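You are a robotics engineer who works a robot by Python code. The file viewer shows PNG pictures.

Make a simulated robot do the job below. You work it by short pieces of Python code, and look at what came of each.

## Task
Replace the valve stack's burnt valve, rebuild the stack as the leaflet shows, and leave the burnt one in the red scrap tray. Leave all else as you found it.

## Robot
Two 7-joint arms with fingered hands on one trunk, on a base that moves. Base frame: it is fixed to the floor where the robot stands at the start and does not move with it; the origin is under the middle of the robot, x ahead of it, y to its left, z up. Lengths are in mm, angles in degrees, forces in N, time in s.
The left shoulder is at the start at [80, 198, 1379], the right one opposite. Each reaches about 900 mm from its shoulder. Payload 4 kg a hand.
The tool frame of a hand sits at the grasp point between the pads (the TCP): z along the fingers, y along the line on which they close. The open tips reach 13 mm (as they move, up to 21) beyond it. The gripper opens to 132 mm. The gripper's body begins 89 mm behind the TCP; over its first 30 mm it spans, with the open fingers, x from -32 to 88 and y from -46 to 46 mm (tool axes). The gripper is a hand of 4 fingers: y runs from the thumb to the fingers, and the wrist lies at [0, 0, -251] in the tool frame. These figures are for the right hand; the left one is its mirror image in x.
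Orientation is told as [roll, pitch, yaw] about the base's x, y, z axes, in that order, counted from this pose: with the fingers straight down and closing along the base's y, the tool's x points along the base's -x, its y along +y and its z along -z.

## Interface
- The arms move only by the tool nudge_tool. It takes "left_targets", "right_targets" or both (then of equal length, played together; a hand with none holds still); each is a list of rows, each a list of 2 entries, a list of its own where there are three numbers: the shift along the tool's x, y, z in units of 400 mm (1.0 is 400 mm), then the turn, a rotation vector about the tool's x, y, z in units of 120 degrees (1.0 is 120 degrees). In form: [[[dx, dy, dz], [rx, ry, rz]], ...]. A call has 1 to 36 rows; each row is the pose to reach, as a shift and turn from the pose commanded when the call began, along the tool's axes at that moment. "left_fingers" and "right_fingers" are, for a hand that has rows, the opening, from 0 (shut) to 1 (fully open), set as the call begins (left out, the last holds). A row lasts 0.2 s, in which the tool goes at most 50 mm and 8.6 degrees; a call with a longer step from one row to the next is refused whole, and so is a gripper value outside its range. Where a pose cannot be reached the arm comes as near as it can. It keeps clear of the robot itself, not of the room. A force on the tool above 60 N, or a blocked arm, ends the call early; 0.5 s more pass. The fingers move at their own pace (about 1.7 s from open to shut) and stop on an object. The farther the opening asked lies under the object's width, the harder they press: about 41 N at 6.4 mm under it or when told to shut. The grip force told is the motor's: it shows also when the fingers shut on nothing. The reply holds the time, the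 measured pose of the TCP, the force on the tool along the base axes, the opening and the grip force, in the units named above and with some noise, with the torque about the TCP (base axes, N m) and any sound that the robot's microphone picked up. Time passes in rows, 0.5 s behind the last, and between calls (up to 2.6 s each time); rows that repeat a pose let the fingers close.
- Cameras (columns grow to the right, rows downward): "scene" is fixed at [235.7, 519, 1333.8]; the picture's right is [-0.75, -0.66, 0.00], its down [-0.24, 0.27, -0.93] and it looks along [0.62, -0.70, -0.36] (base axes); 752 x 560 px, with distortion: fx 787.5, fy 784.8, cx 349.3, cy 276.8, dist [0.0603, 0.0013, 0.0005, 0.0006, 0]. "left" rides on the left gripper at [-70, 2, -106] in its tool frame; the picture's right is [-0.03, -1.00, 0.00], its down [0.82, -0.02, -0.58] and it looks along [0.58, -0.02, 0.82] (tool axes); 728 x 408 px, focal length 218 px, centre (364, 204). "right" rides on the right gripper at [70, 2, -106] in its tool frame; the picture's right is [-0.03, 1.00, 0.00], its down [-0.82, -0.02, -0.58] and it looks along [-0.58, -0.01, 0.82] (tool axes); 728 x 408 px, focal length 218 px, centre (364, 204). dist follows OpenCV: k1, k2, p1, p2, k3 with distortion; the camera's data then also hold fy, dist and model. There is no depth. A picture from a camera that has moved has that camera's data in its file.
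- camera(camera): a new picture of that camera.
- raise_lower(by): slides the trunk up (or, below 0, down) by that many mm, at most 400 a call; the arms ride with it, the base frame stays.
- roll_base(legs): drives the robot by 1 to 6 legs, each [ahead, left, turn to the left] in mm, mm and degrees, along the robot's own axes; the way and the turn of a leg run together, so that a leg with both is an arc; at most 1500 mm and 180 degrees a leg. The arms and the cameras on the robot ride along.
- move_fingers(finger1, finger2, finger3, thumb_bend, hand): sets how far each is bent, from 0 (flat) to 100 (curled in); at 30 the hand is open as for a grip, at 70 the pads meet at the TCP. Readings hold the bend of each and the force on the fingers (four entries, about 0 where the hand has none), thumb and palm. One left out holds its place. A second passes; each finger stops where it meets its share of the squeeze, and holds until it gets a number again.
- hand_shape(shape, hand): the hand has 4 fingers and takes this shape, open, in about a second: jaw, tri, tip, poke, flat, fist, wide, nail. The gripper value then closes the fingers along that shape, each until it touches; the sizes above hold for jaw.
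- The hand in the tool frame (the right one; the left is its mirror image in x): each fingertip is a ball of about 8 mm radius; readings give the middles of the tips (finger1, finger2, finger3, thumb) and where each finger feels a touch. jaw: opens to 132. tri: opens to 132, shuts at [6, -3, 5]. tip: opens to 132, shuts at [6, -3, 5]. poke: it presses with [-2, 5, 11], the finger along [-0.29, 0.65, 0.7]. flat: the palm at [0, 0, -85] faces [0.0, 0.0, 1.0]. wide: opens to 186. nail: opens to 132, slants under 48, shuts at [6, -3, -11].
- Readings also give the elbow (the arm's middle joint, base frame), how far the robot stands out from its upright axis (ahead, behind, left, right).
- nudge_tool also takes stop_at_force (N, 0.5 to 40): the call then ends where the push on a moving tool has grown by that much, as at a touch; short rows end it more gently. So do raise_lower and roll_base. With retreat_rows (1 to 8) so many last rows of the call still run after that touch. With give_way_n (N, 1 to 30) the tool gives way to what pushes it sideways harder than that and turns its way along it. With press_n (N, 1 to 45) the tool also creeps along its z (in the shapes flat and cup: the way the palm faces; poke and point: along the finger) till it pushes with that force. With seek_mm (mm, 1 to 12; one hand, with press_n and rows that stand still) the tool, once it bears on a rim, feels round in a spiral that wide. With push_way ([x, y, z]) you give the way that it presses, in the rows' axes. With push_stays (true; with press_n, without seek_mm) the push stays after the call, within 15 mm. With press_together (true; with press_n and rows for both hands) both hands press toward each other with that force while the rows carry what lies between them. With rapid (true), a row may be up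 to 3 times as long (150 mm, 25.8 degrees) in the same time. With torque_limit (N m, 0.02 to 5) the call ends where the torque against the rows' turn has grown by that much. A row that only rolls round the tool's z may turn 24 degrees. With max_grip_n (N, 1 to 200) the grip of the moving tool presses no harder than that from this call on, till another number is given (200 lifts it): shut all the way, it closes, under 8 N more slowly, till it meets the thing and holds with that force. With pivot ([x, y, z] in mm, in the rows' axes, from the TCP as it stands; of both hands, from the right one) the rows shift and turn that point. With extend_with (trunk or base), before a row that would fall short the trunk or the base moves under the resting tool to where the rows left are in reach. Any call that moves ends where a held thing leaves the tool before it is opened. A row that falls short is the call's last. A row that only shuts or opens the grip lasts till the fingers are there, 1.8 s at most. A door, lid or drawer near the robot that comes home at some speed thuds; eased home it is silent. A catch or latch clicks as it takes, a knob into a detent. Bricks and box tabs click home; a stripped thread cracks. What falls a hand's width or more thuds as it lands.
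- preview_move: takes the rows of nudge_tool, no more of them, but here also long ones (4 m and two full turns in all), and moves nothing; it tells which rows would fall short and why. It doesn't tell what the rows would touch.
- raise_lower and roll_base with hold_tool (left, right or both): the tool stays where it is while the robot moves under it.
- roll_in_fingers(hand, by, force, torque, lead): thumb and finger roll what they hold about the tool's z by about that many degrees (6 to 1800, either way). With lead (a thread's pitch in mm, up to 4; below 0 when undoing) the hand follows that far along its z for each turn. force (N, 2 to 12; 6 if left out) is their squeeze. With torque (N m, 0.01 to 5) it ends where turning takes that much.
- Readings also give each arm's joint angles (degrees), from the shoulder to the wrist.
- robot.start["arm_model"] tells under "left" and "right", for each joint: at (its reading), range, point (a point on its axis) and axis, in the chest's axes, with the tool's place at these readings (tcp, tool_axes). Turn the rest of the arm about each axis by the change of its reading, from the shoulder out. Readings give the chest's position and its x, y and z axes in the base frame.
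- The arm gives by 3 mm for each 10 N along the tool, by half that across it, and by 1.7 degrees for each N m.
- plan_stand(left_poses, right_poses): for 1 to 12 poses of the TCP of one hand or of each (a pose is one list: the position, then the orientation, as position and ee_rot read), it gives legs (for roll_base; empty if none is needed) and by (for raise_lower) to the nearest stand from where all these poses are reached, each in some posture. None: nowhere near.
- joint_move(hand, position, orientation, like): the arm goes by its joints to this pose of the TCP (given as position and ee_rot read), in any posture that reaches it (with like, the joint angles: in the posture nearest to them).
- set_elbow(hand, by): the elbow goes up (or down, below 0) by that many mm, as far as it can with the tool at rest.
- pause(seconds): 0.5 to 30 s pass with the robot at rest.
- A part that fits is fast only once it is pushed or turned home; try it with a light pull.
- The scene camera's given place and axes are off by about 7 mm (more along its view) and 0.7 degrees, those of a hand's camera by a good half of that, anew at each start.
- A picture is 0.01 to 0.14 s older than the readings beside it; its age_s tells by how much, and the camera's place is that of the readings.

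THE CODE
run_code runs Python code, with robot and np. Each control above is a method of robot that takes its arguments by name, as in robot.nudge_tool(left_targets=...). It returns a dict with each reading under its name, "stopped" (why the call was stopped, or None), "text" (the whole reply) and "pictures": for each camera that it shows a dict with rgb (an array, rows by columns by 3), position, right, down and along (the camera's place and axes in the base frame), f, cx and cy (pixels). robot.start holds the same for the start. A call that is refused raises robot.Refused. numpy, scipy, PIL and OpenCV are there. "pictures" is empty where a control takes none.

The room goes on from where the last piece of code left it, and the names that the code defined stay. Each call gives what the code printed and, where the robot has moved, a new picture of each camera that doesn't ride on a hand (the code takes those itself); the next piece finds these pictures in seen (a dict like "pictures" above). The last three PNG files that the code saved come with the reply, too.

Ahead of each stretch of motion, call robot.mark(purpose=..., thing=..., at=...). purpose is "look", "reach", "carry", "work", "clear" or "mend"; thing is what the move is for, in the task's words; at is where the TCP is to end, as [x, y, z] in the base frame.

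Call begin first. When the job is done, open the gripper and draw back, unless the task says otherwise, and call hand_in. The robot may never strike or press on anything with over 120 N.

Request:
begin()

```text
The code runs in /workdir/runs/start0.
t: 0.0
left_position: [365.4, 129.7, 992.5]
left_ee_rot: [0.0, 0.0, 0.1]
left_contact_force: [-0.1, 0.8, 0.4]
left_ft_torque: [0.0, -0.03, -0.01]
left_width: 131.8
left_finger_force: 0.0
left_shape: jaw
left_bend: [30.0, 30.0, 30.0, 30.0]
left_finger forces: [0.1, 0.1, 0.0, 0.1, 0.1, 0.0]
left_fingertips: [[-18.6, 74.5, 5.4], [17.3, 73.4, 5.1], [18.3, -73.7, 5.2], [-17.3, -74.1, 4.9]]
left_joint angles: [-13.3, -49.9, 85.6, 77.8, 118.3, 149.9, -138.4]
left_elbow: [80.0, 199.5, 1152.8]
right_position: [358.3, -150.5, 1037.9]
right_ee_rot: [-0.1, 0.0, 0.0]
right_contact_force: [0.3, 0.2, -0.2]
right_ft_torque: [-0.01, 0.01, -0.02]
right_width: 131.6
right_finger_force: 0.0
right_shape: jaw
right_bend: [30.0, 30.0, 30.0, 30.0]
right_finger forces: [0.0, 0.0, 0.1, 0.1, 0.1, 0.1]
right_fingertips: [[18.7, 74.1, 5.1], [-17.1, 73.9, 5.0], [-18.2, -73.4, 4.9], [18.3, -73.8, 4.8]]
right_joint angles: [-9.7, -55.6, 94.7, 79.0, 105.8, 163.9, 25.6]
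right_elbow: [75.2, -197.3, 1174.9]
trunk travel left (down, up): [-789.0, 51.0]
robot x, y, heading: [-1.5, 0.8, -0.1]
stands out: [461.0, 275.0, 292.0, 282.0]
chest position: [1.5, 0.0, 1380.4]
chest axes: [[1.0, 0.0, -0.0009], [0.0, 1.0, 0.0], [0.0009, 0.0, 1.0]]
at 0 s; pictures: scene
```

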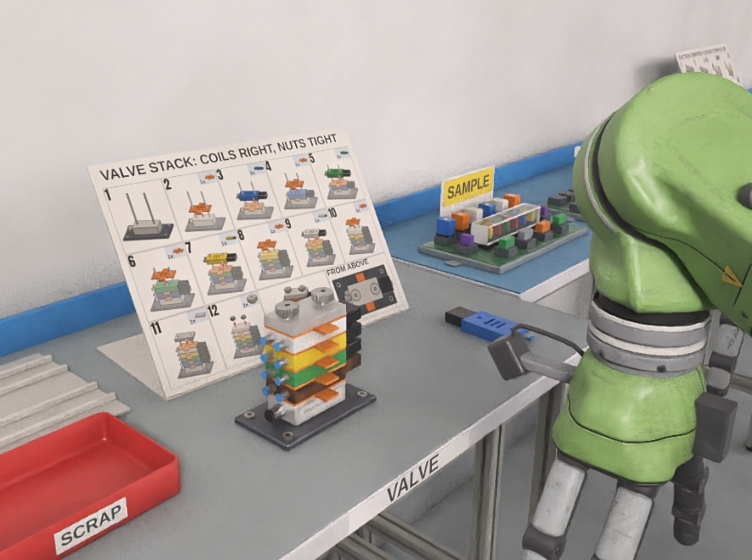

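```python
from PIL import Image
import cv2, json
print(robot.start.keys())
P={}
for c in ['scene','left','right']:
    r=robot.camera(camera=c)
    p=r['pictures'][c]; P[c]=p
    print(c,{k:v for k,v in p.items() if k!='rgb'})
    
def save(a,name,box=None,s=1):
    if isinstance(a,dict): a=a['rgb']
    im=Image.fromarray(np.asarray(a).astype(np.uint8))
    if box: im=im.crop(box)
    if s!=1: im=im.resize((int(im.width*s),int(im.height*s)),Image.BICUBIC)
    im.save(name)
save(P['scene'],'a.png',(80,120,420,460),3.5)
save(P['left'],'l.png',None,2)
save(P['right'],'r.png',None,2)
print(robot.start['arm_model'])
```

```text
dict_keys(['stopped', 'text', 't', 'left_position', 'left_ee_rot', 'left_contact_force', 'left_ft_torque', 'left_width', 'left_finger_force', 'left_shape', 'left_bend', 'left_finger forces', 'left_fingertips', 'left_joint angles', 'left_elbow', 'right_position', 'right_ee_rot', 'right_contact_force', 'right_ft_torque', 'right_width', 'right_finger_force', 'right_shape', 'right_bend', 'right_finger forces', 'right_fingertips', 'right_joint angles', 'right_elbow', 'trunk travel left (down, up)', 'robot x, y, heading', 'stands out', 'chest position', 'chest axes', 'pictures', 'arm_model'])
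scene {'position': array([ 235.7,  519. , 1333.8]), 'right': array([-0.7493, -0.6622,  0.    ]), 'down': array([-0.2374,  0.2687, -0.9335]), 'along': array([ 0.6182, -0.6995, -0.3585]), 'f': 787.5, 'cx': 349.3, 'cy': 276.8, 'fy': 784.8, 'dist': array([0.0603, 0.0013, 0.0005, 0.0006, 0.    ]), 'model': 'radial', 'age_s': 0.081}
left {'position': array([ 436.5,  131.8, 1099.2]), 'right': array([ 2.590e-02, -9.997e-01, -6.000e-04]), 'down': array([-0.816 , -0.0216,  0.5776]), 'along': array([-0.5774, -0.0145, -0.8163]), 'f': 217.8, 'cx': 364.0, 'cy': 204.0, 'age_s': 0.046}
right {'position': array([ 288. , -148.3, 1142.3]), 'right': array([ 0.0265,  0.9997, -0.    ]), 'down': array([ 0.8165, -0.0217,  0.577 ]), 'along': array([ 0.5768, -0.0153, -0.8168]), 'f': 217.8, 'cx': 364.0, 'cy': 204.0, 'age_s': 0.027}
{'left': {'at': [-13.28, -49.94, 85.6, 77.84, 118.33, 149.86, -138.39], 'range': [[-107.0, 107.0], [-66.0, 124.0], [-26.0, 95.0], [2.0, 147.0], [-164.0, 164.0], [-164.0, 164.0], [-172.0, 172.0]], 'point': [[78.7, 197.6, 100.2], [78.8, 197.6, 0.2], [-46.2, 227.1, -108.0], [77.7, 197.9, -223.3], [178.8, 174.0, -217.3], [363.9, 130.3, -134.4], [364.0, 130.3, -204.4]], 'axis': [[-0.0009, 0.0, 1.0], [-0.2298, -0.9732, -0.0002], [-0.2298, -0.9732, -0.0002], [-0.2298, -0.9732, -0.0002], [-0.8921, 0.2107, -0.3996], [-0.6483, 0.5752, 0.4989], [-0.0013, 0.0007, 1.0]], 'slides': [False, False, False, False, False, False, False], 'tcp': [364.3, 130.1, -385.8], 'tool_axes': [[-1.0, -0.0003, -0.0013], [-0.0003, 1.0, -0.0007], [0.0013, -0.0007, -1.0]]}, 'right': {'at': [-9.73, -55.59, 94.67, 78.98, 105.84, 163.86, 25.58], 'range': [[-107.0, 107.0], [-66.0, 124.0], [-26.0, 95.0], [2.0, 147.0], [-164.0, 164.0], [-164.0, 164.0], [-172.0, 172.0]], 'point': [[78.7, -197.5, 100.3], [78.8, -197.5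, 0.2], [-57.6, -220.9, -94.8], [74.4, -198.3, -202.3], [176.0, -180.8, -188.1], [356.3, -149.9, -90.4], [356.4, -149.9, -160.4]], 'axis': [[0.0009, 0.0, -1.0], [0.1691, -0.9856, 0.0002], [0.1691, -0.9856, 0.0002], [0.1691, -0.9856, 0.0002], [0.8693, 0.1492, 0.4711], [0.7817, 0.3738, -0.4992], [0.0011, 0.0003, -1.0]], 'slides': [False, False, False, False, False, False, False], 'tcp': [356.6, -149.8, -341.7], 'tool_axes': [[-1.0, 0.0002, -0.0011], [0.0002, 1.0, 0.0003], [0.0011, 0.0003, -1.0]]}}
at 0 s; pictures: a.png, l.png, r.png
```

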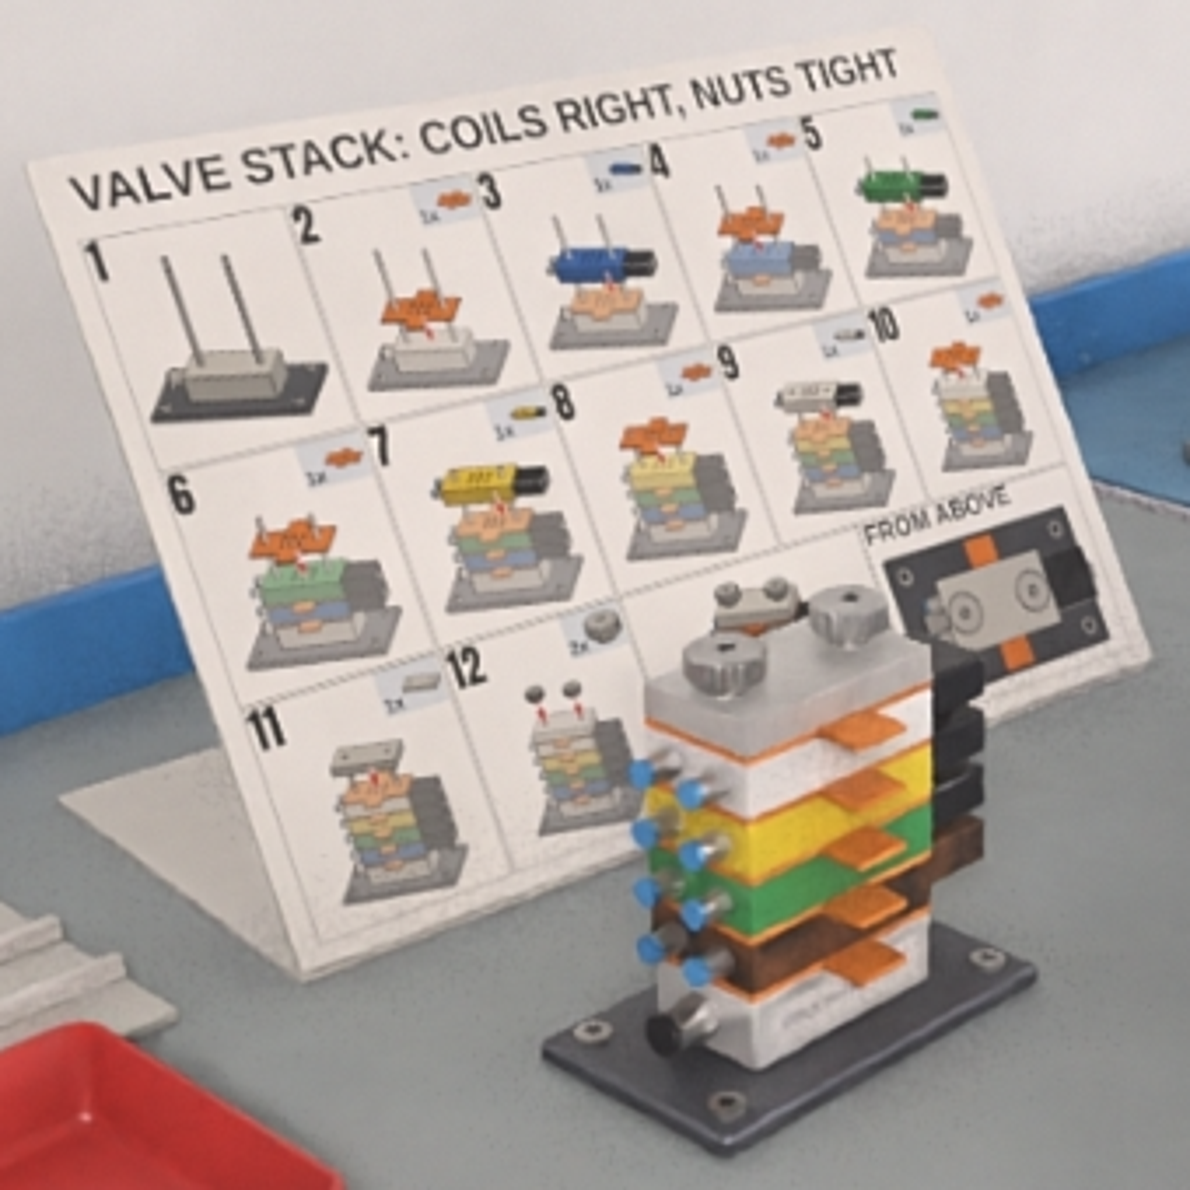

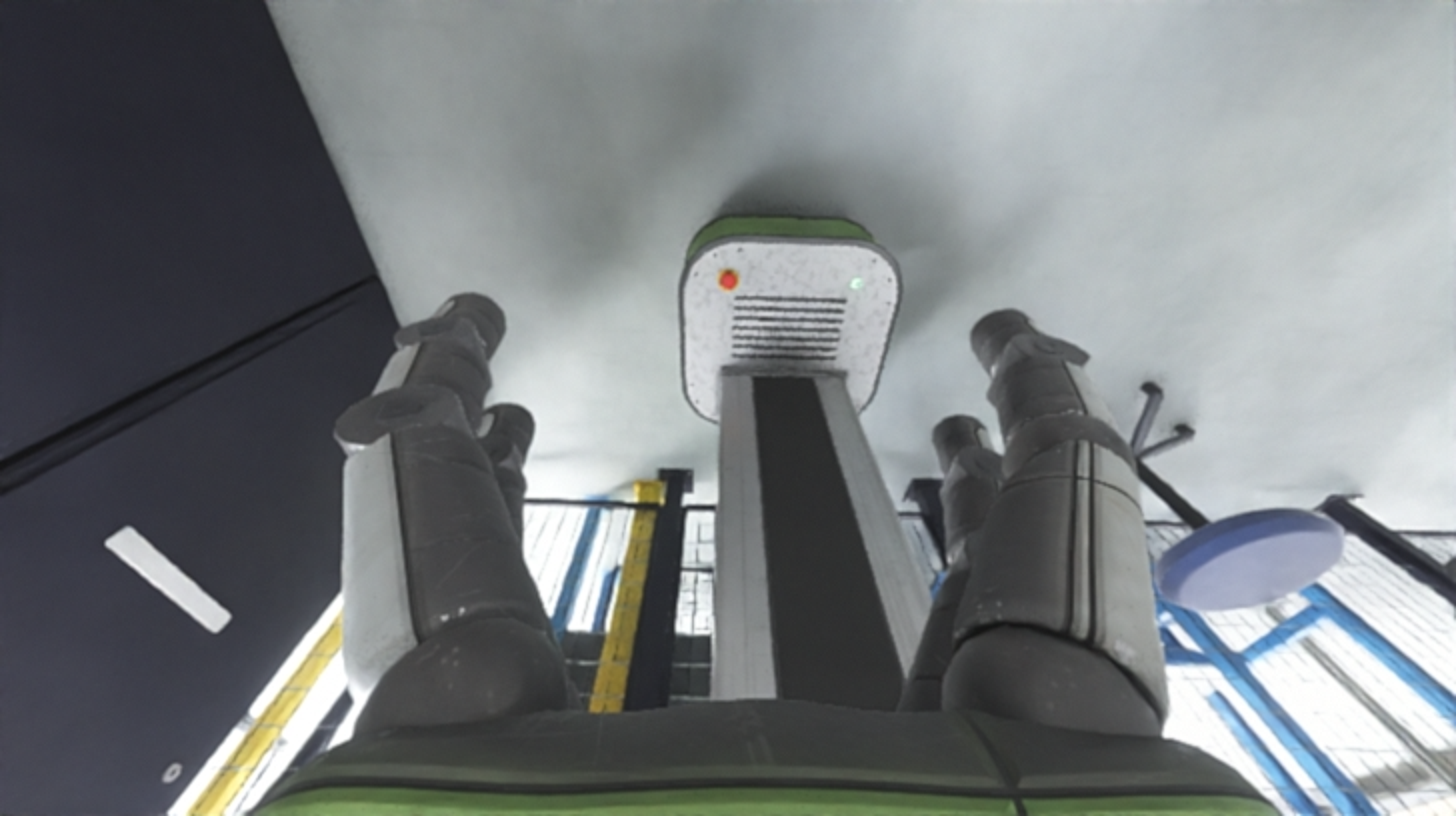

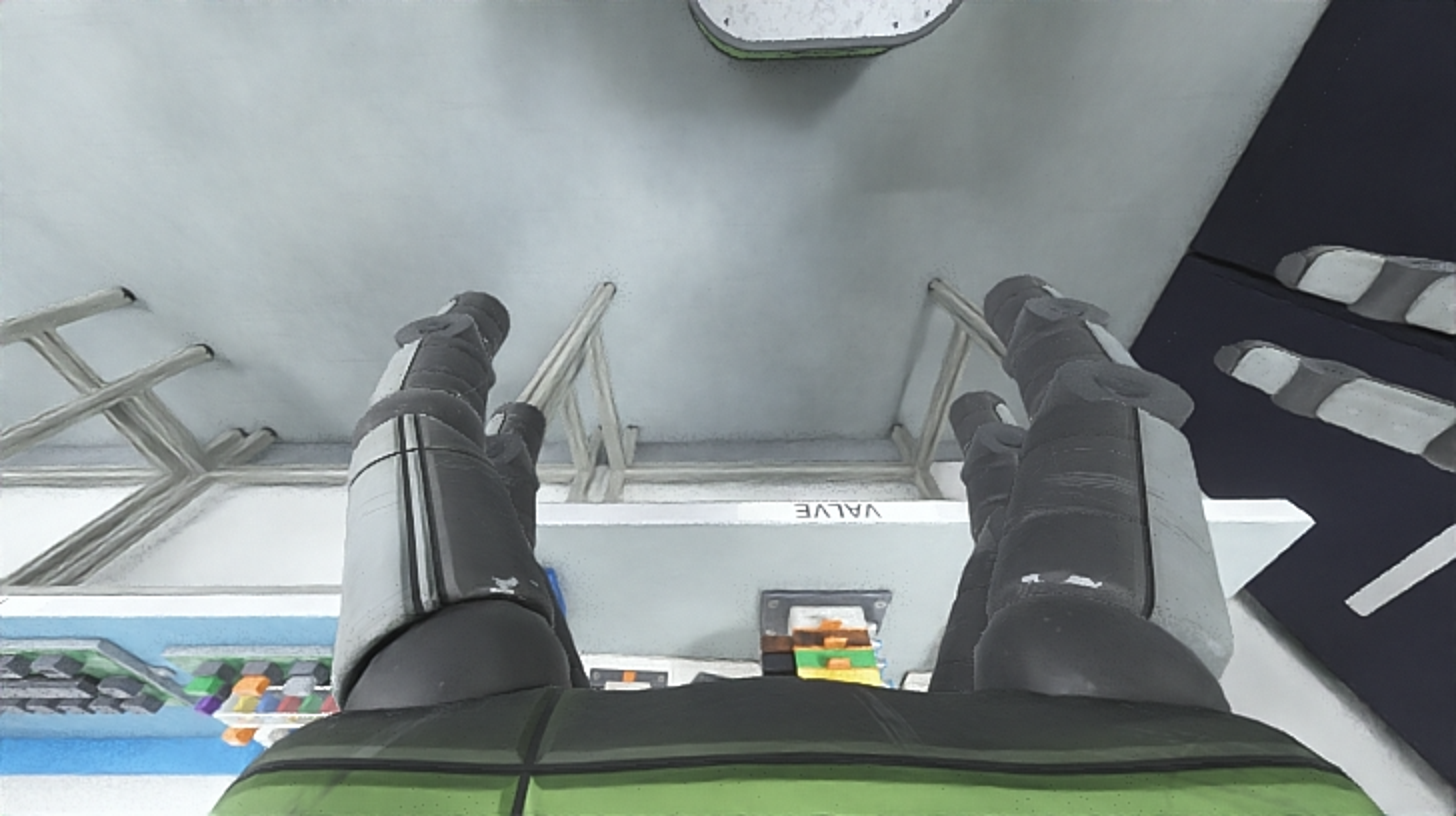

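```python
from scipy.spatial.transform import Rotation as Rot
from scipy.optimize import least_squares
np.set_printoptions(precision=1,suppress=True,linewidth=160)
def shot(c,n=4):
    ps=[robot.camera(camera=c)['pictures'][c] for _ in range(n)]
    p=dict(ps[0]); p['rgb']=np.mean([q['rgb'].astype(float) for q in ps],0)
    for k in ['position','right','down','along']: p[k]=np.mean([q[k] for q in ps],0)
    return p
def KD(p):
    K=np.array([[p['f'],0,p['cx']],[0,p.get('fy',p['f']),p['cy']],[0,0,1.]])
    return K,np.array(p.get('dist',np.zeros(5)),float)
def proj(p,X):
    X=np.atleast_2d(np.array(X,float)); R=np.array([p['right'],p['down'],p['along']])
    Xc=(X-p['position'])@R.T; K,D=KD(p)
    return cv2.projectPoints(Xc,np.zeros(3),np.zeros(3),K,D)[0].reshape(-1,2)
def ray(p,uv):
    K,D=KD(p); n=cv2.undistortPoints(np.array([[uv]],float),K,D)[0,0]
    d=n[0]*p['right']+n[1]*p['down']+p['along']; return d/np.linalg.norm(d)
def onz(p,uv,z):
    d=ray(p,uv); return p['position']+d*(z-p['position'][2])/d[2]
def tri(obs):
    A=np.zeros((3,3));b=np.zeros(3)
    for p,uv in obs:
        d=ray(p,uv);M=np.eye(3)-np.outer(d,d);A+=M;b+=M@p['position']
    X=np.linalg.solve(A,b)
    return X,[np.round(proj(p,X)[0]-uv,1) for p,uv in obs]
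from PIL import ImageDraw
def zoom(p,name,box,s,pts=None,grid=10,gain=1):
    a=p['rgb'] if isinstance(p,dict) else p
    im=Image.fromarray(np.clip(a*gain,0,255).astype(np.uint8)).crop(box)
    im=im.resize((int(im.width*s),int(im.height*s)),Image.BICUBIC); d=ImageDraw.Draw(im)
    f=lambda u,v:((u+.5-box[0])*s,(v+.5-box[1])*s)
    if grid:
        for u in range(-(-box[0]//grid)*grid,box[2],grid):
            x,_=f(u,0); d.line([x,0,x,8],fill=(255,0,0)); d.text((x+2,8),str(u),fill=(255,0,0))
        for v in range(-(-box[1]//grid)*grid,box[3],grid):
            _,y=f(0,v); d.line([0,y,8,y],fill=(255,0,0)); d.text((10,y-5),str(v),fill=(255,0,0))
    if pts is not None:
        for u,v in pts:
            x,y=f(u,v); d.ellipse([x-2.5,y-2.5,x+2.5,y+2.5],fill=(255,0,255))
    im.save(name)
S0=shot('scene',8); R0=shot('right',8)
zoom(S0,'a.png',(225,275,385,455),7)
zoom(R0,'b.png',(260,240,480,360),6)
zoom(S0,'c.png',(430,290,550,380),9)
```

```text
at 0 s; pictures: a.png, b.png, c.png
```

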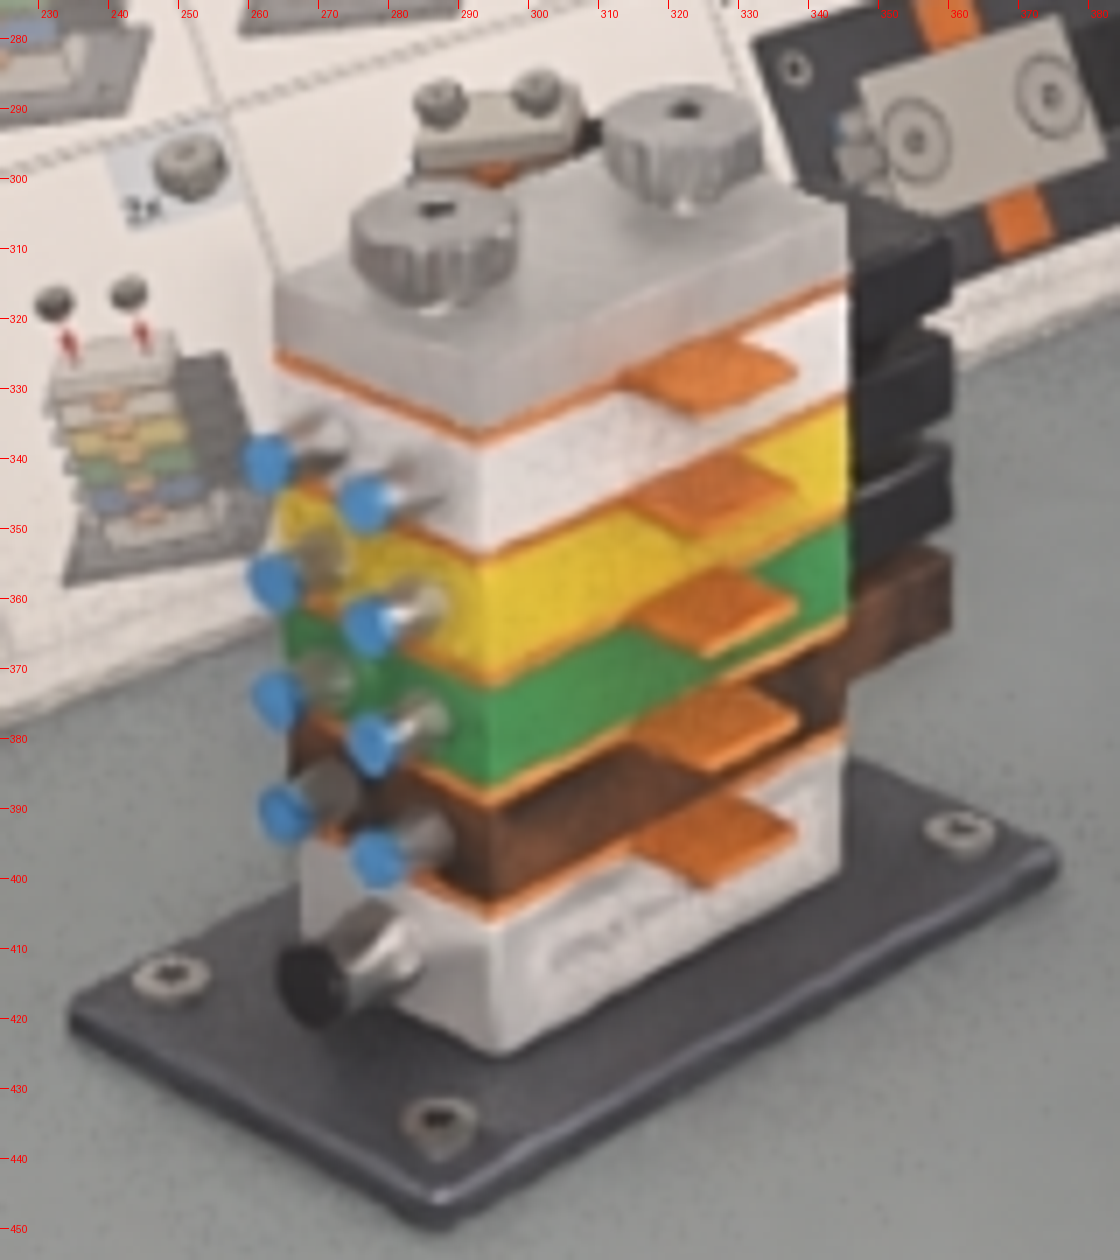

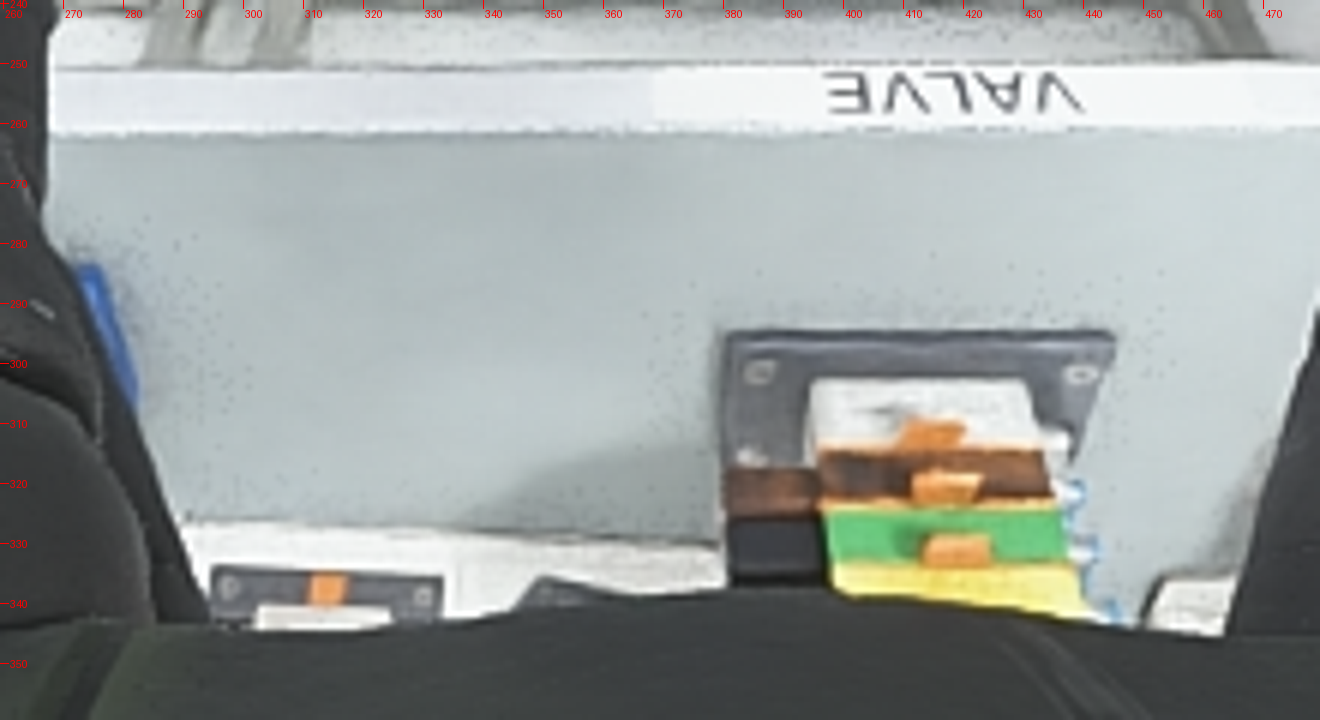

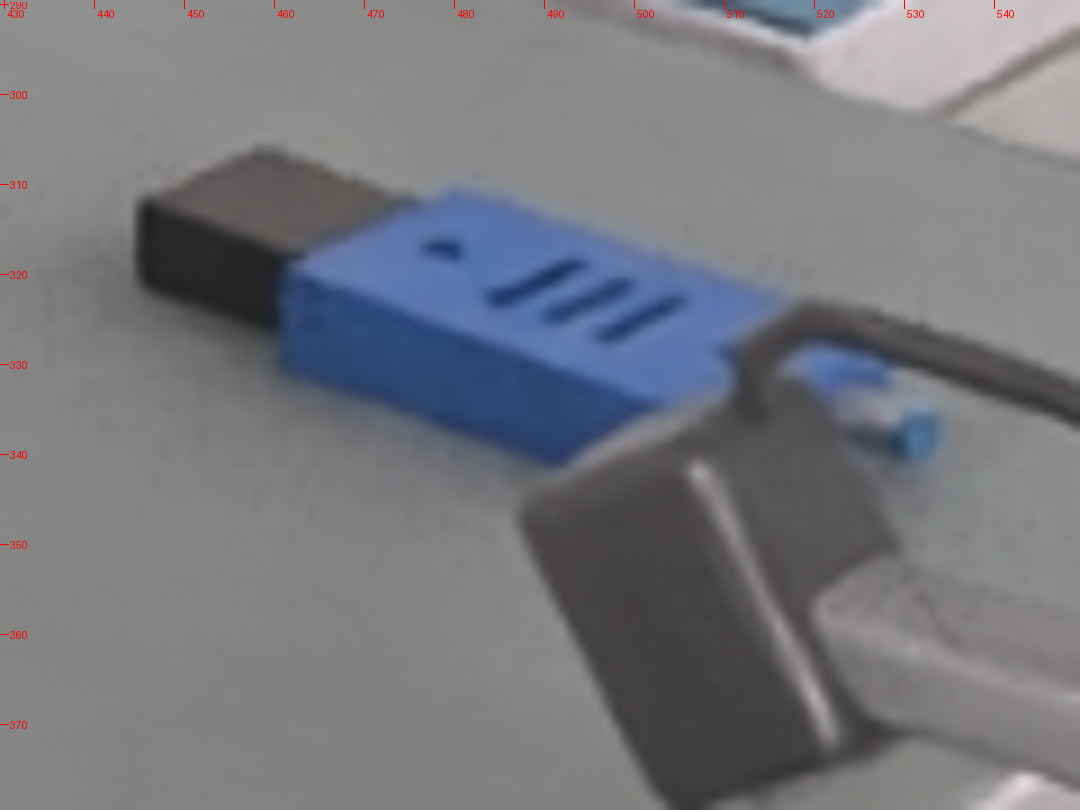

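```python
pairs={'screwFL':((287,434.5),(439.5,301.7)),'screwFR':((361.5,393),(386,301.5)),
'plateFL':((287,445.5),(445,296.5)),'plateFR':((375.5,396.5),(380.5,296.5)),
'tab1L':((325.5,400),(420,309.5)),'tab1R':((338,393),(410,309.5)),
'tab3L':((325.5,367),(424.7,329.5)),'tab3R':((338,360.5),(413.5,329.5)),
'blockFL':((295.5,425),(430,302.5)),'blockFR':((344.5,399),(395,302.5))}
for k,(a,b) in pairs.items(): print(k,tri([(S0,a),(R0,b)]))
zoom(S0,'a.png',(0,330,240,560),5)
zoom(S0,'b.png',(0,0,752,560),2,grid=50)
```

```text
screwFL (array([771. ,  13.1, 864.4]), [array([1.1, 4. ]), array([-0.1,  2.1])])
screwFR (array([ 771. , -110.6,  862.4]), [array([1.1, 4. ]), array([-0.3,  2.3])])
plateFL (array([758.7,  24.7, 860.3]), [array([1.5, 5. ]), array([-0.1,  2.6])])
plateFR (array([ 759.7, -123.2,  856.6]), [array([1.1, 3.9]), array([-0.3,  2.3])])
tab1L (array([761.5, -38. , 887.9]), [array([1.1, 4.3]), array([-0.2,  2.4])])
tab1R (array([762.6, -59.7, 887. ]), [array([1.1, 4.2]), array([-0.2,  2.4])])
tab3L (array([760.7, -37.2, 930. ]), [array([0.8, 3.9]), array([-0.1,  2.4])])
tab3R (array([762.8, -59.7, 928.7]), [array([0.7, 3.8]), array([-0.2,  2.4])])
blockFL (array([778.3,  -7.3, 862.7]), [array([1.3, 4.7]), array([-0.1,  2.5])])
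blockFR (array([778.9, -89. , 860.6]), [array([1.1, 4. ]), array([-0.3,  2.2])])
at 0 s; pictures: a.png, b.png
```

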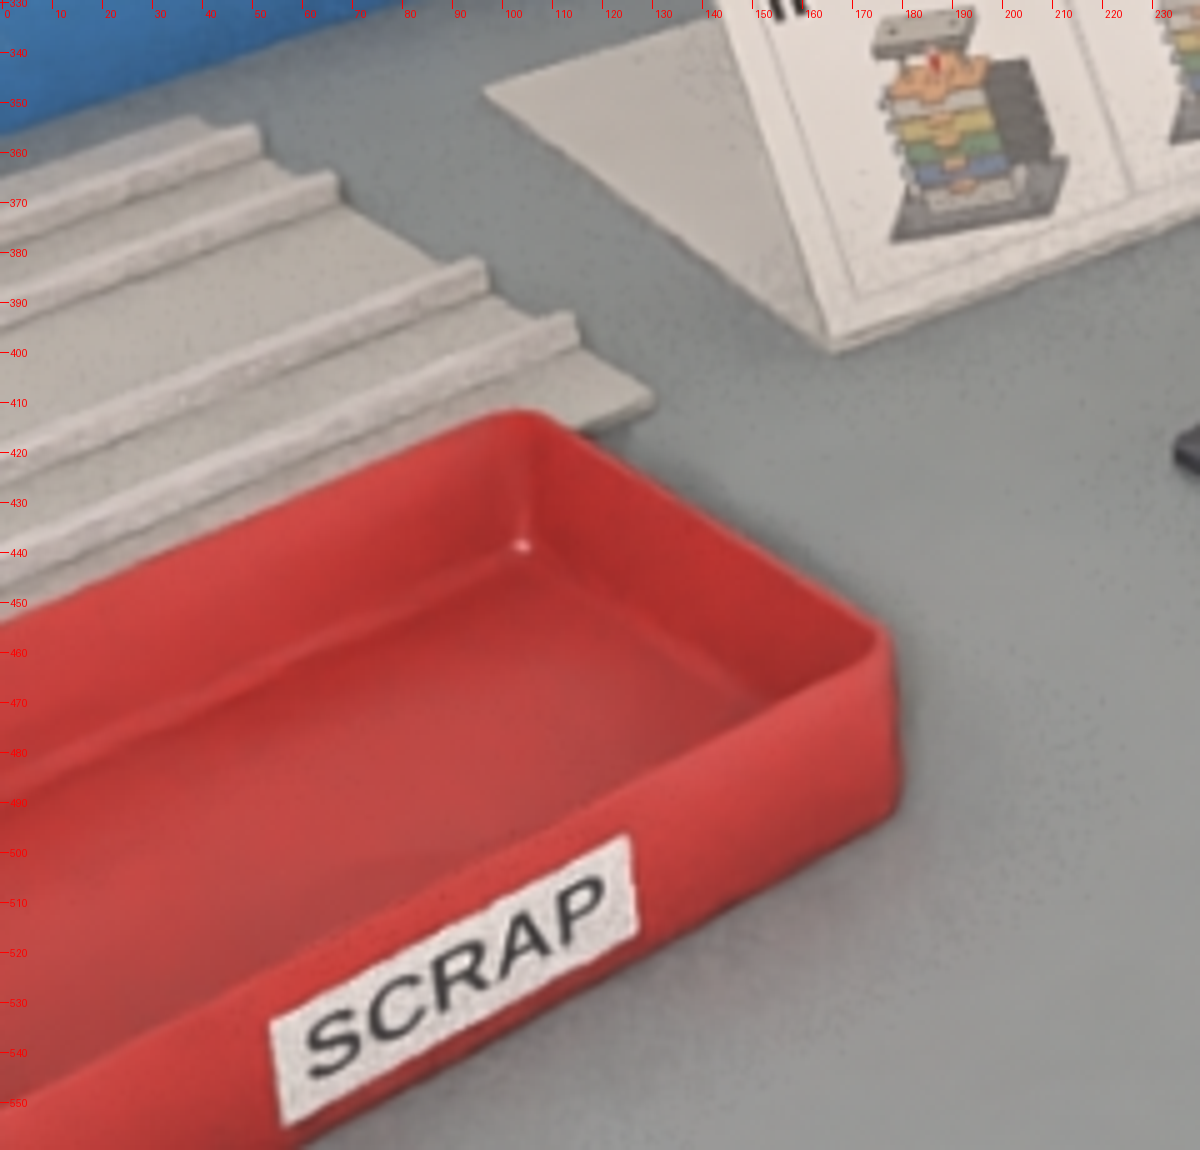

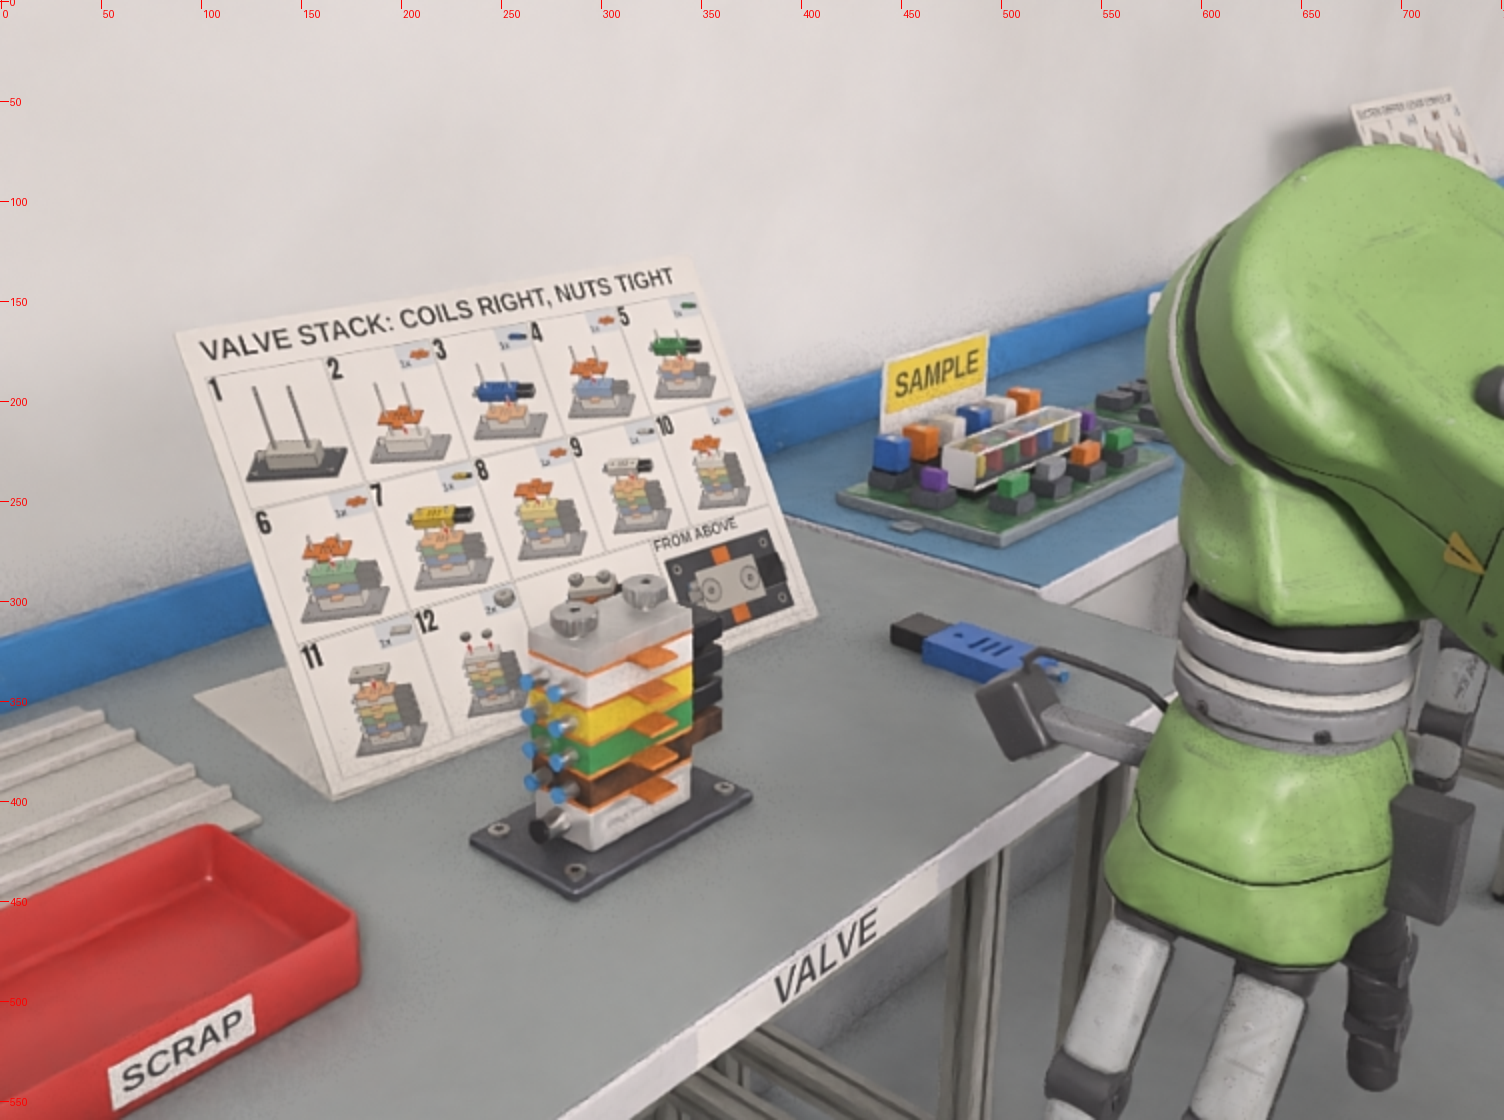

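```python
zt=859
for k,uv,z in [('edge1',(278,559),zt),('edge2',(573,358),zt),('tbl right edge',(400,265),zt),('tbl right edge2',(540,305),zt),
 ('leafL',(167,399),zt),('leafR',(409,308),zt),('leafback',(96,348),zt),('scrapFR',(178,492),zt),('scrapF',(58,559),zt),('scrapFRtop',(177,458),zt+33),('scrapBRtop',(104,411),zt+33),
 ('matFR',(131,410),zt),('matBR',(39,353),zt+3),('rib1',(114,392),zt+11),('rib2',(95,381),zt+11),('rib3',(66,364),zt+11),('rib4',(50,355),zt+11),('rib1l',(0,441),zt+11),('rib2l',(0,417),zt+11),
 ('wall',(0,356),zt),('blue1',(461,319),zt+18),('blue2',(480,310),zt+18),('bluehole',(478.5,317),zt+18),('bluehole2',(511,329),zt+18),('coil',(445,312),zt+16),('coil2',(459,306),zt+16),('port',(531,338),zt+9)]:
    print(k,onz(S0,uv,z))
# verticals at the FL corner
def onvert(p,uv,xy):
    d=ray(p,uv);o=p['position'];t=np.dot(np.array(xy)-o[:2],d[:2])/np.dot(d[:2],d[:2]);return o+t*d
c=onz(S0,(295.5,425),865);print(c)
for uv in [(295.5,405.5),(295,389),(294.5,372),(294,354.5),(293.5,337),(293,324)]:print(uv,onvert(S0,uv,c[:2]))
for z in [985,990]:
  for uv in [(293,324),(263.5,314),(345.5,303.5)]:print(onz(S0,uv,z))
for z in [1000,1005]:
  for uv in [(286.7,304.5),(322,290.3),(274.3,306),(298.5,305)]:print(onz(S0,uv,z))
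for y in range(0,1):
  for uv in [(88,166),(346,128)]:
    for x in [960,980,1000]:
      d=ray(S0,uv);print(S0['position']+d*(x-S0['position'][0])/d[0])
print(onz(R0,(657,260),855),onz(R0,(618,294),855),onz(R0,(300,261),855))
```

```text
edge1 [648.4 145.2 859. ]
edge2 [ 635.  -378.2  859. ]
tbl right edge [1026.3 -509.5  859. ]
tbl right edge2 [ 755.5 -510.4  859. ]
leafL [947.3  42.2 859. ]
leafR [ 898.2 -368.   859. ]
leafback [1132.9   21.7  859. ]
scrapFR [790.3 144.4 859. ]
scrapF [792.  268.8 859. ]
scrapFRtop [796.3 138.1 892. ]
scrapBRtop [927.7 135.2 892. ]
matFR [957.8  84.9 859. ]
matBR [1170.4   82.   862. ]
rib1 [991.6  84.2 870. ]
rib2 [1032.5   83.9  870. ]
rib3 [1099.8   83.1  870. ]
rib4 [1138.5   83.2  870. ]
rib1l [990.8 220.8 870. ]
rib2l [1037.8  197.8  870. ]
wall [1206.4  116.9  859. ]
blue1 [ 794.  -351.7  877. ]
blue2 [ 791.4 -396.9  877. ]
bluehole [ 779.3 -374.1  877. ]
bluehole2 [ 723.7 -369.   877. ]
coil [ 827.8 -361.   875. ]
coil2 [ 825.2 -393.1  875. ]
port [ 697.8 -378.9  868. ]
[783.7 -10.7 865. ]
(295.5, 405.5) [783.3 -11.1 889.7]
(295, 389) [783.3 -11.1 910.3]
(294.5, 372) [783.4 -11.1 931.2]
(294, 354.5) [783.4 -11.  952.4]
(293.5, 337) [783.4 -11.  973.1]
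(293, 324) [783.5 -10.9 988.4]
[788.8 -16.1 985. ]
[832.1 -13.4 985. ]
[784.2 -95.2 985. ]
[780.9  -8.4 990. ]
[823.5  -5.8 990. ]
[776.4 -86.4 990. ]
[ 806.5  -24.6 1000. ]
[ 806.1  -79.8 1000. ]
[ 813.6  -12.8 1000. ]
[ 796.  -32. 1000.]
[ 798.   -16.4 1005. ]
[ 797.6  -70.8 1005. ]
[ 804.9   -4.9 1005. ]
[ 787.6  -23.8 1005. ]
[ 960.   100.6 1150.3]
[ 980.    89.  1145.2]
[1000.    77.5 1140.2]
[ 960.  -293.7 1136.1]
[ 980.  -316.1 1130.7]
[1000.  -338.5 1125.2]
[641.5 420.8 855. ] [757.5 418.8 855. ] [ 625.7 -284.1  855. ]
at 0 s; pictures: none, as the robot has not moved
```

```python
import time
print('feet',onz(R0,(303,143),0),onz(R0,(468,143),0),onz(R0,(448,214),0))
for z in [0,150,300]: print('base front',onz(R0,(410,28),z))
L0=shot('left',2)
for z in [250,300,350]: print('base', [onz(L0,uv,z) for uv in [(395,119),(341,160),(449,150)]])
r=robot.camera(camera='left'); print(r.keys()); print(r['text'])
poses=[[803,-21,1000,0,0,90],[803,-49,1080,0,0,90],[803,-49,895,0,0,90],[860,220,890,0,0,90],[750,-373,868,0,0,180],[700,90,868,0,0,90],[820,-225,868,0,0,90],[700,-220,868,0,0,90]]
try: print(robot.plan_stand(left_poses=poses)['text'])
except Exception as e: print(e)
AM=robot.start['arm_model']
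def fk(side,q):
    m=AM[side];T=np.eye(4);pts=[]
    for i in range(7):
        a=np.array(m['axis'][i]);a=a/np.linalg.norm(a);p=np.array(m['point'][i])
        pts.append(T[:3,:3]@p+T[:3,3])
        Ri=Rot.from_rotvec(a*np.radians(q[i]-m['at'][i])).as_matrix();Ti=np.eye(4);Ti[:3,:3]=Ri;Ti[:3,3]=p-Ri@p;T=T@Ti
    return T[:3,:3]@np.array(m['tcp'])+T[:3,3],T[:3,:3]@np.array(m['tool_axes']).T,np.array(pts)
RH=np.diag([-1.,1,-1])
def Rof(e): return Rot.from_euler('xyz',e,degrees=True).as_matrix()@RH
def eof(R): return Rot.from_matrix(R@RH.T).as_euler('xyz',degrees=True)
def ik(side,p,e,chest,q0=None):
    m=AM[side];q0=np.array(m['at'] if q0 is None else q0);lo,hi=np.array(m['range']).T
    def f(q):
        t,R,_=fk(side,q);return np.r_[t+chest-p,300*Rot.from_matrix(R@Rof(e).T).as_rotvec(),.01*(q-q0)]
    s=least_squares(f,np.clip(q0,lo+1,hi-1),bounds=(lo,hi));return s.x,np.linalg.norm(s.fun[:6])
for ch in [(300,-170,1380),(270,-150,1330)]:
  print(ch)
  for p in poses:
    q0=np.array(AM['left']['at']);q0[6]+=p[5]
    q,e=ik('left',np.array(p[:3]),p[3:],np.array(ch),q0);print(p,q,round(e,1),fk('left',q)[2][3]+ch)
```

```text
feet [ 685.8 -486.     0. ] [709.2 398.3   0. ] [1190.7  385.4    0. ]
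base front [219.1  41.7   0. ]
base front [228.1  16.7 150. ]
base front [237.2  -8.2 300. ]
base [array([228.4,  10.9, 250. ]), array([ 58.5, 218.7, 250. ]), array([ 113.6, -221.5,  250. ])]
base [array([240.7,  18. , 300. ]), array([ 80.7, 213.6, 300. ]), array([ 132.6, -200.7,  300. ])]
base [array([252.9,  25.1, 350. ]), array([103. , 208.4, 350. ]), array([ 151.6, -179.9,  350. ])]
dict_keys(['stopped', 'text', 'taken', 'pictures'])
taken
legs: [[225.0, -225.0, 0.0], [0.0, 0.0, -30.0]]
by: 0.0
(300, -170, 1380)
[803, -21, 1000, 0, 0, 90] [ -6.5 -11.6  73.2  50.9 120.1 147.7 -53.3] 0.0 [ 509.3   12.6 1167.7]
[803, -49, 1080, 0, 0, 90] [-10.2  -9.9  91.2  35.7 109.6 159.8 -60.2] 0.0 [ 519.3    2.2 1225.1]
[803, -49, 895, 0, 0, 90] [-10.3  -7.9  54.8  53.6 135.9 125.4 -33.8] 0.0 [ 501.3    5.5 1125.6]
[860, 220, 890, 0, 0, 90] [ 21.8  17.8  38.5  37.4 141.9 114.9 -59.9] 0.0 [ 575.   106.  1157.3]
[750, -373, 868, 0, 0, 180] [-47.2  30.6  23.2  34.1 146.1 106.7 103.3] 0.0 [ 543.7 -150.3 1165.9]
[700, 90, 868, 0, 0, 90] [ 11.  -34.5  64.3  67.9 138.6 120.9 -52.4] 0.0 [ 398.4   31.4 1114.1]
[820, -225, 868, 0, 0, 90] [-29.8  16.6  34.9  40.8 143.1 112.8  -7.1] 0.0 [ 554.1  -72.8 1143.1]
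[700, -220, 868, 0, 0, 90] [-37.7 -12.6  52.2  58.9 137.9 122.1  -4.4] 0.0 [ 456.8  -32.4 1109.9]
(270, -150, 1330)
[803, -21, 1000, 0, 0, 90] [ -8.6  -1.2  76.1  40.4 114.2 154.7 -57.2] 0.0 [ 515.    22.5 1153.5]
[803, -49, 1080, 0, 0, 90] [-12.    5.4  91.7  20.9 105.8 163.9 -62.2] 0.0 [ 523.    10.5 1219.7]
[803, -49, 895, 0, 0, 90] [-12.    0.4  55.6  49.6 130.3 134.  -37.6] 0.0 [ 506.1   14.1 1098.5]
[860, 220, 890, 0, 0, 90] [ 18.6  23.3  39.4  35.9 137.7 122.3 -60.9] 0.0 [ 569.   121.8 1131.1]
[750, -373, 868, 0, 0, 180] [-46.4  42.   18.   30.4 144.4 110.2 100.7] 0.0 [ 539.3 -152.  1152.8]
[700, 90, 868, 0, 0, 90] [  6.9 -30.5  69.7  65.2 131.8 131.8 -55. ] 0.0 [ 397.7   53.5 1078.2]
[820, -225, 868, 0, 0, 90] [-30.1  26.5  32.1  37.4 140.1 118.3  -9.8] 0.0 [ 554.   -71.1 1123.2]
[700, -220, 868, 0, 0, 90] [-37.3  -4.5  53.2  55.5 132.1 131.5 -10.6] 0.0 [ 457.7  -35.3 1079.1]
at 0 s; pictures: scene
```

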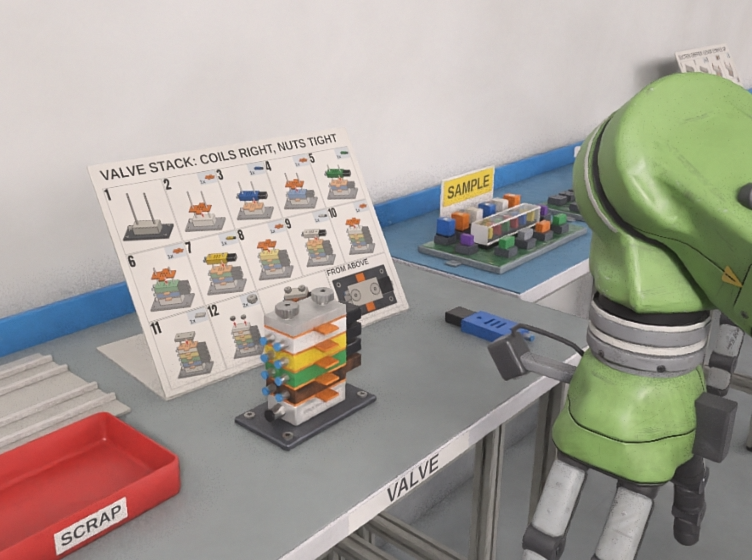

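```python
robot.mark(purpose='reach',thing='valve stack',at=[675,-50,992])
r=robot.roll_base(legs=[[310,-180,0]])
print(r['text'])
ST=r
```

```text
t: 3.0
left_position: [687.4, -45.3, 992.4]
left_ee_rot: [0.0, 0.2, 0.4]
left_contact_force: [-0.3, 0.5, -0.2]
left_ft_torque: [0.0, 0.02, 0.0]
left_width: 131.8
left_finger_force: 0.0
left_shape: jaw
left_bend: [30.0, 30.0, 30.0, 30.0]
left_finger forces: [0.0, 0.1, 0.0, 0.1, 0.0, 0.0]
left_fingertips: [[-18.6, 74.5, 5.4], [17.3, 73.4, 5.1], [18.3, -73.7, 5.2], [-17.3, -74.1, 4.9]]
left_joint angles: [-13.3, -50.0, 85.7, 77.7, 118.3, 149.9, -138.5]
left_elbow: [400.3, 21.2, 1155.7]
right_position: [682.0, -324.4, 1035.3]
right_ee_rot: [0.1, 0.3, 0.4]
right_contact_force: [-0.6, 0.0, -0.3]
right_ft_torque: [0.01, 0.0, 0.0]
right_width: 131.6
right_finger_force: 0.0
right_shape: jaw
right_bend: [30.0, 30.0, 30.0, 30.0]
right_finger forces: [0.0, 0.0, 0.0, 0.1, 0.0, 0.0]
right_fingertips: [[18.7, 74.1, 5.1], [-17.1, 73.9, 5.0], [-18.2, -73.4, 4.9], [18.3, -73.8, 4.8]]
right_joint angles: [-9.7, -55.5, 94.7, 78.9, 105.8, 163.9, 25.6]
right_elbow: [397.6, -376.1, 1178.0]
trunk travel left (down, up): [-789.0, 51.0]
robot x, y, heading: [323.2, -175.3, 0.4]
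stands out: [462.0, 275.0, 291.0, 283.0]
chest position: [324.2, -178.9, 1380.0]
chest axes: [[1.0, 0.0066, -0.0021], [-0.0066, 1.0, 0.0007], [0.0021, -0.0006, 1.0]]
at 3 s; pictures: scene
```

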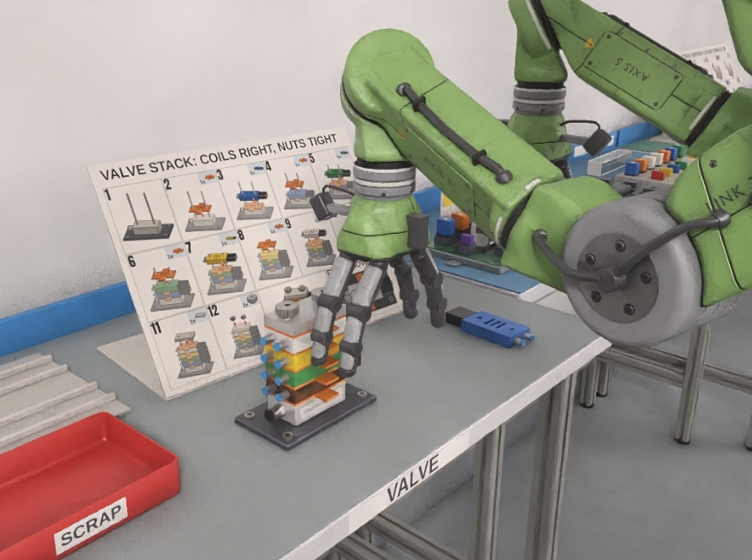

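```python
S1=shot('scene',6);L1=shot('left',6);R1=shot('right',6)
save(L1,'l.png',None,2);save(R1,'r.png',None,2)
zoom(S1,'a.png',(280,170,560,400),4.5)
ps=[robot.camera(camera='left')['pictures']['left'] for _ in range(6)]
np.set_printoptions(precision=3)
for p in ps: print(p['position'],p['along'],p['right'])
np.set_printoptions(precision=1)
```

```text
[ 758.6  -41.  1099.6] [-0.579 -0.018 -0.815] [ 0.032 -1.    -0.   ]
[ 758.6  -41.  1099.6] [-0.579 -0.018 -0.815] [ 0.032 -1.    -0.   ]
[ 758.6  -41.  1099.6] [-0.579 -0.018 -0.815] [ 0.032 -1.    -0.   ]
[ 758.6  -41.  1099.6] [-0.579 -0.018 -0.815] [ 0.032 -1.    -0.   ]
[ 758.6  -41.  1099.6] [-0.579 -0.018 -0.815] [ 0.032 -1.    -0.   ]
[ 758.6  -41.  1099.6] [-0.579 -0.018 -0.815] [ 0.032 -1.    -0.   ]
at 3 s; pictures: l.png, r.png, a.png
```

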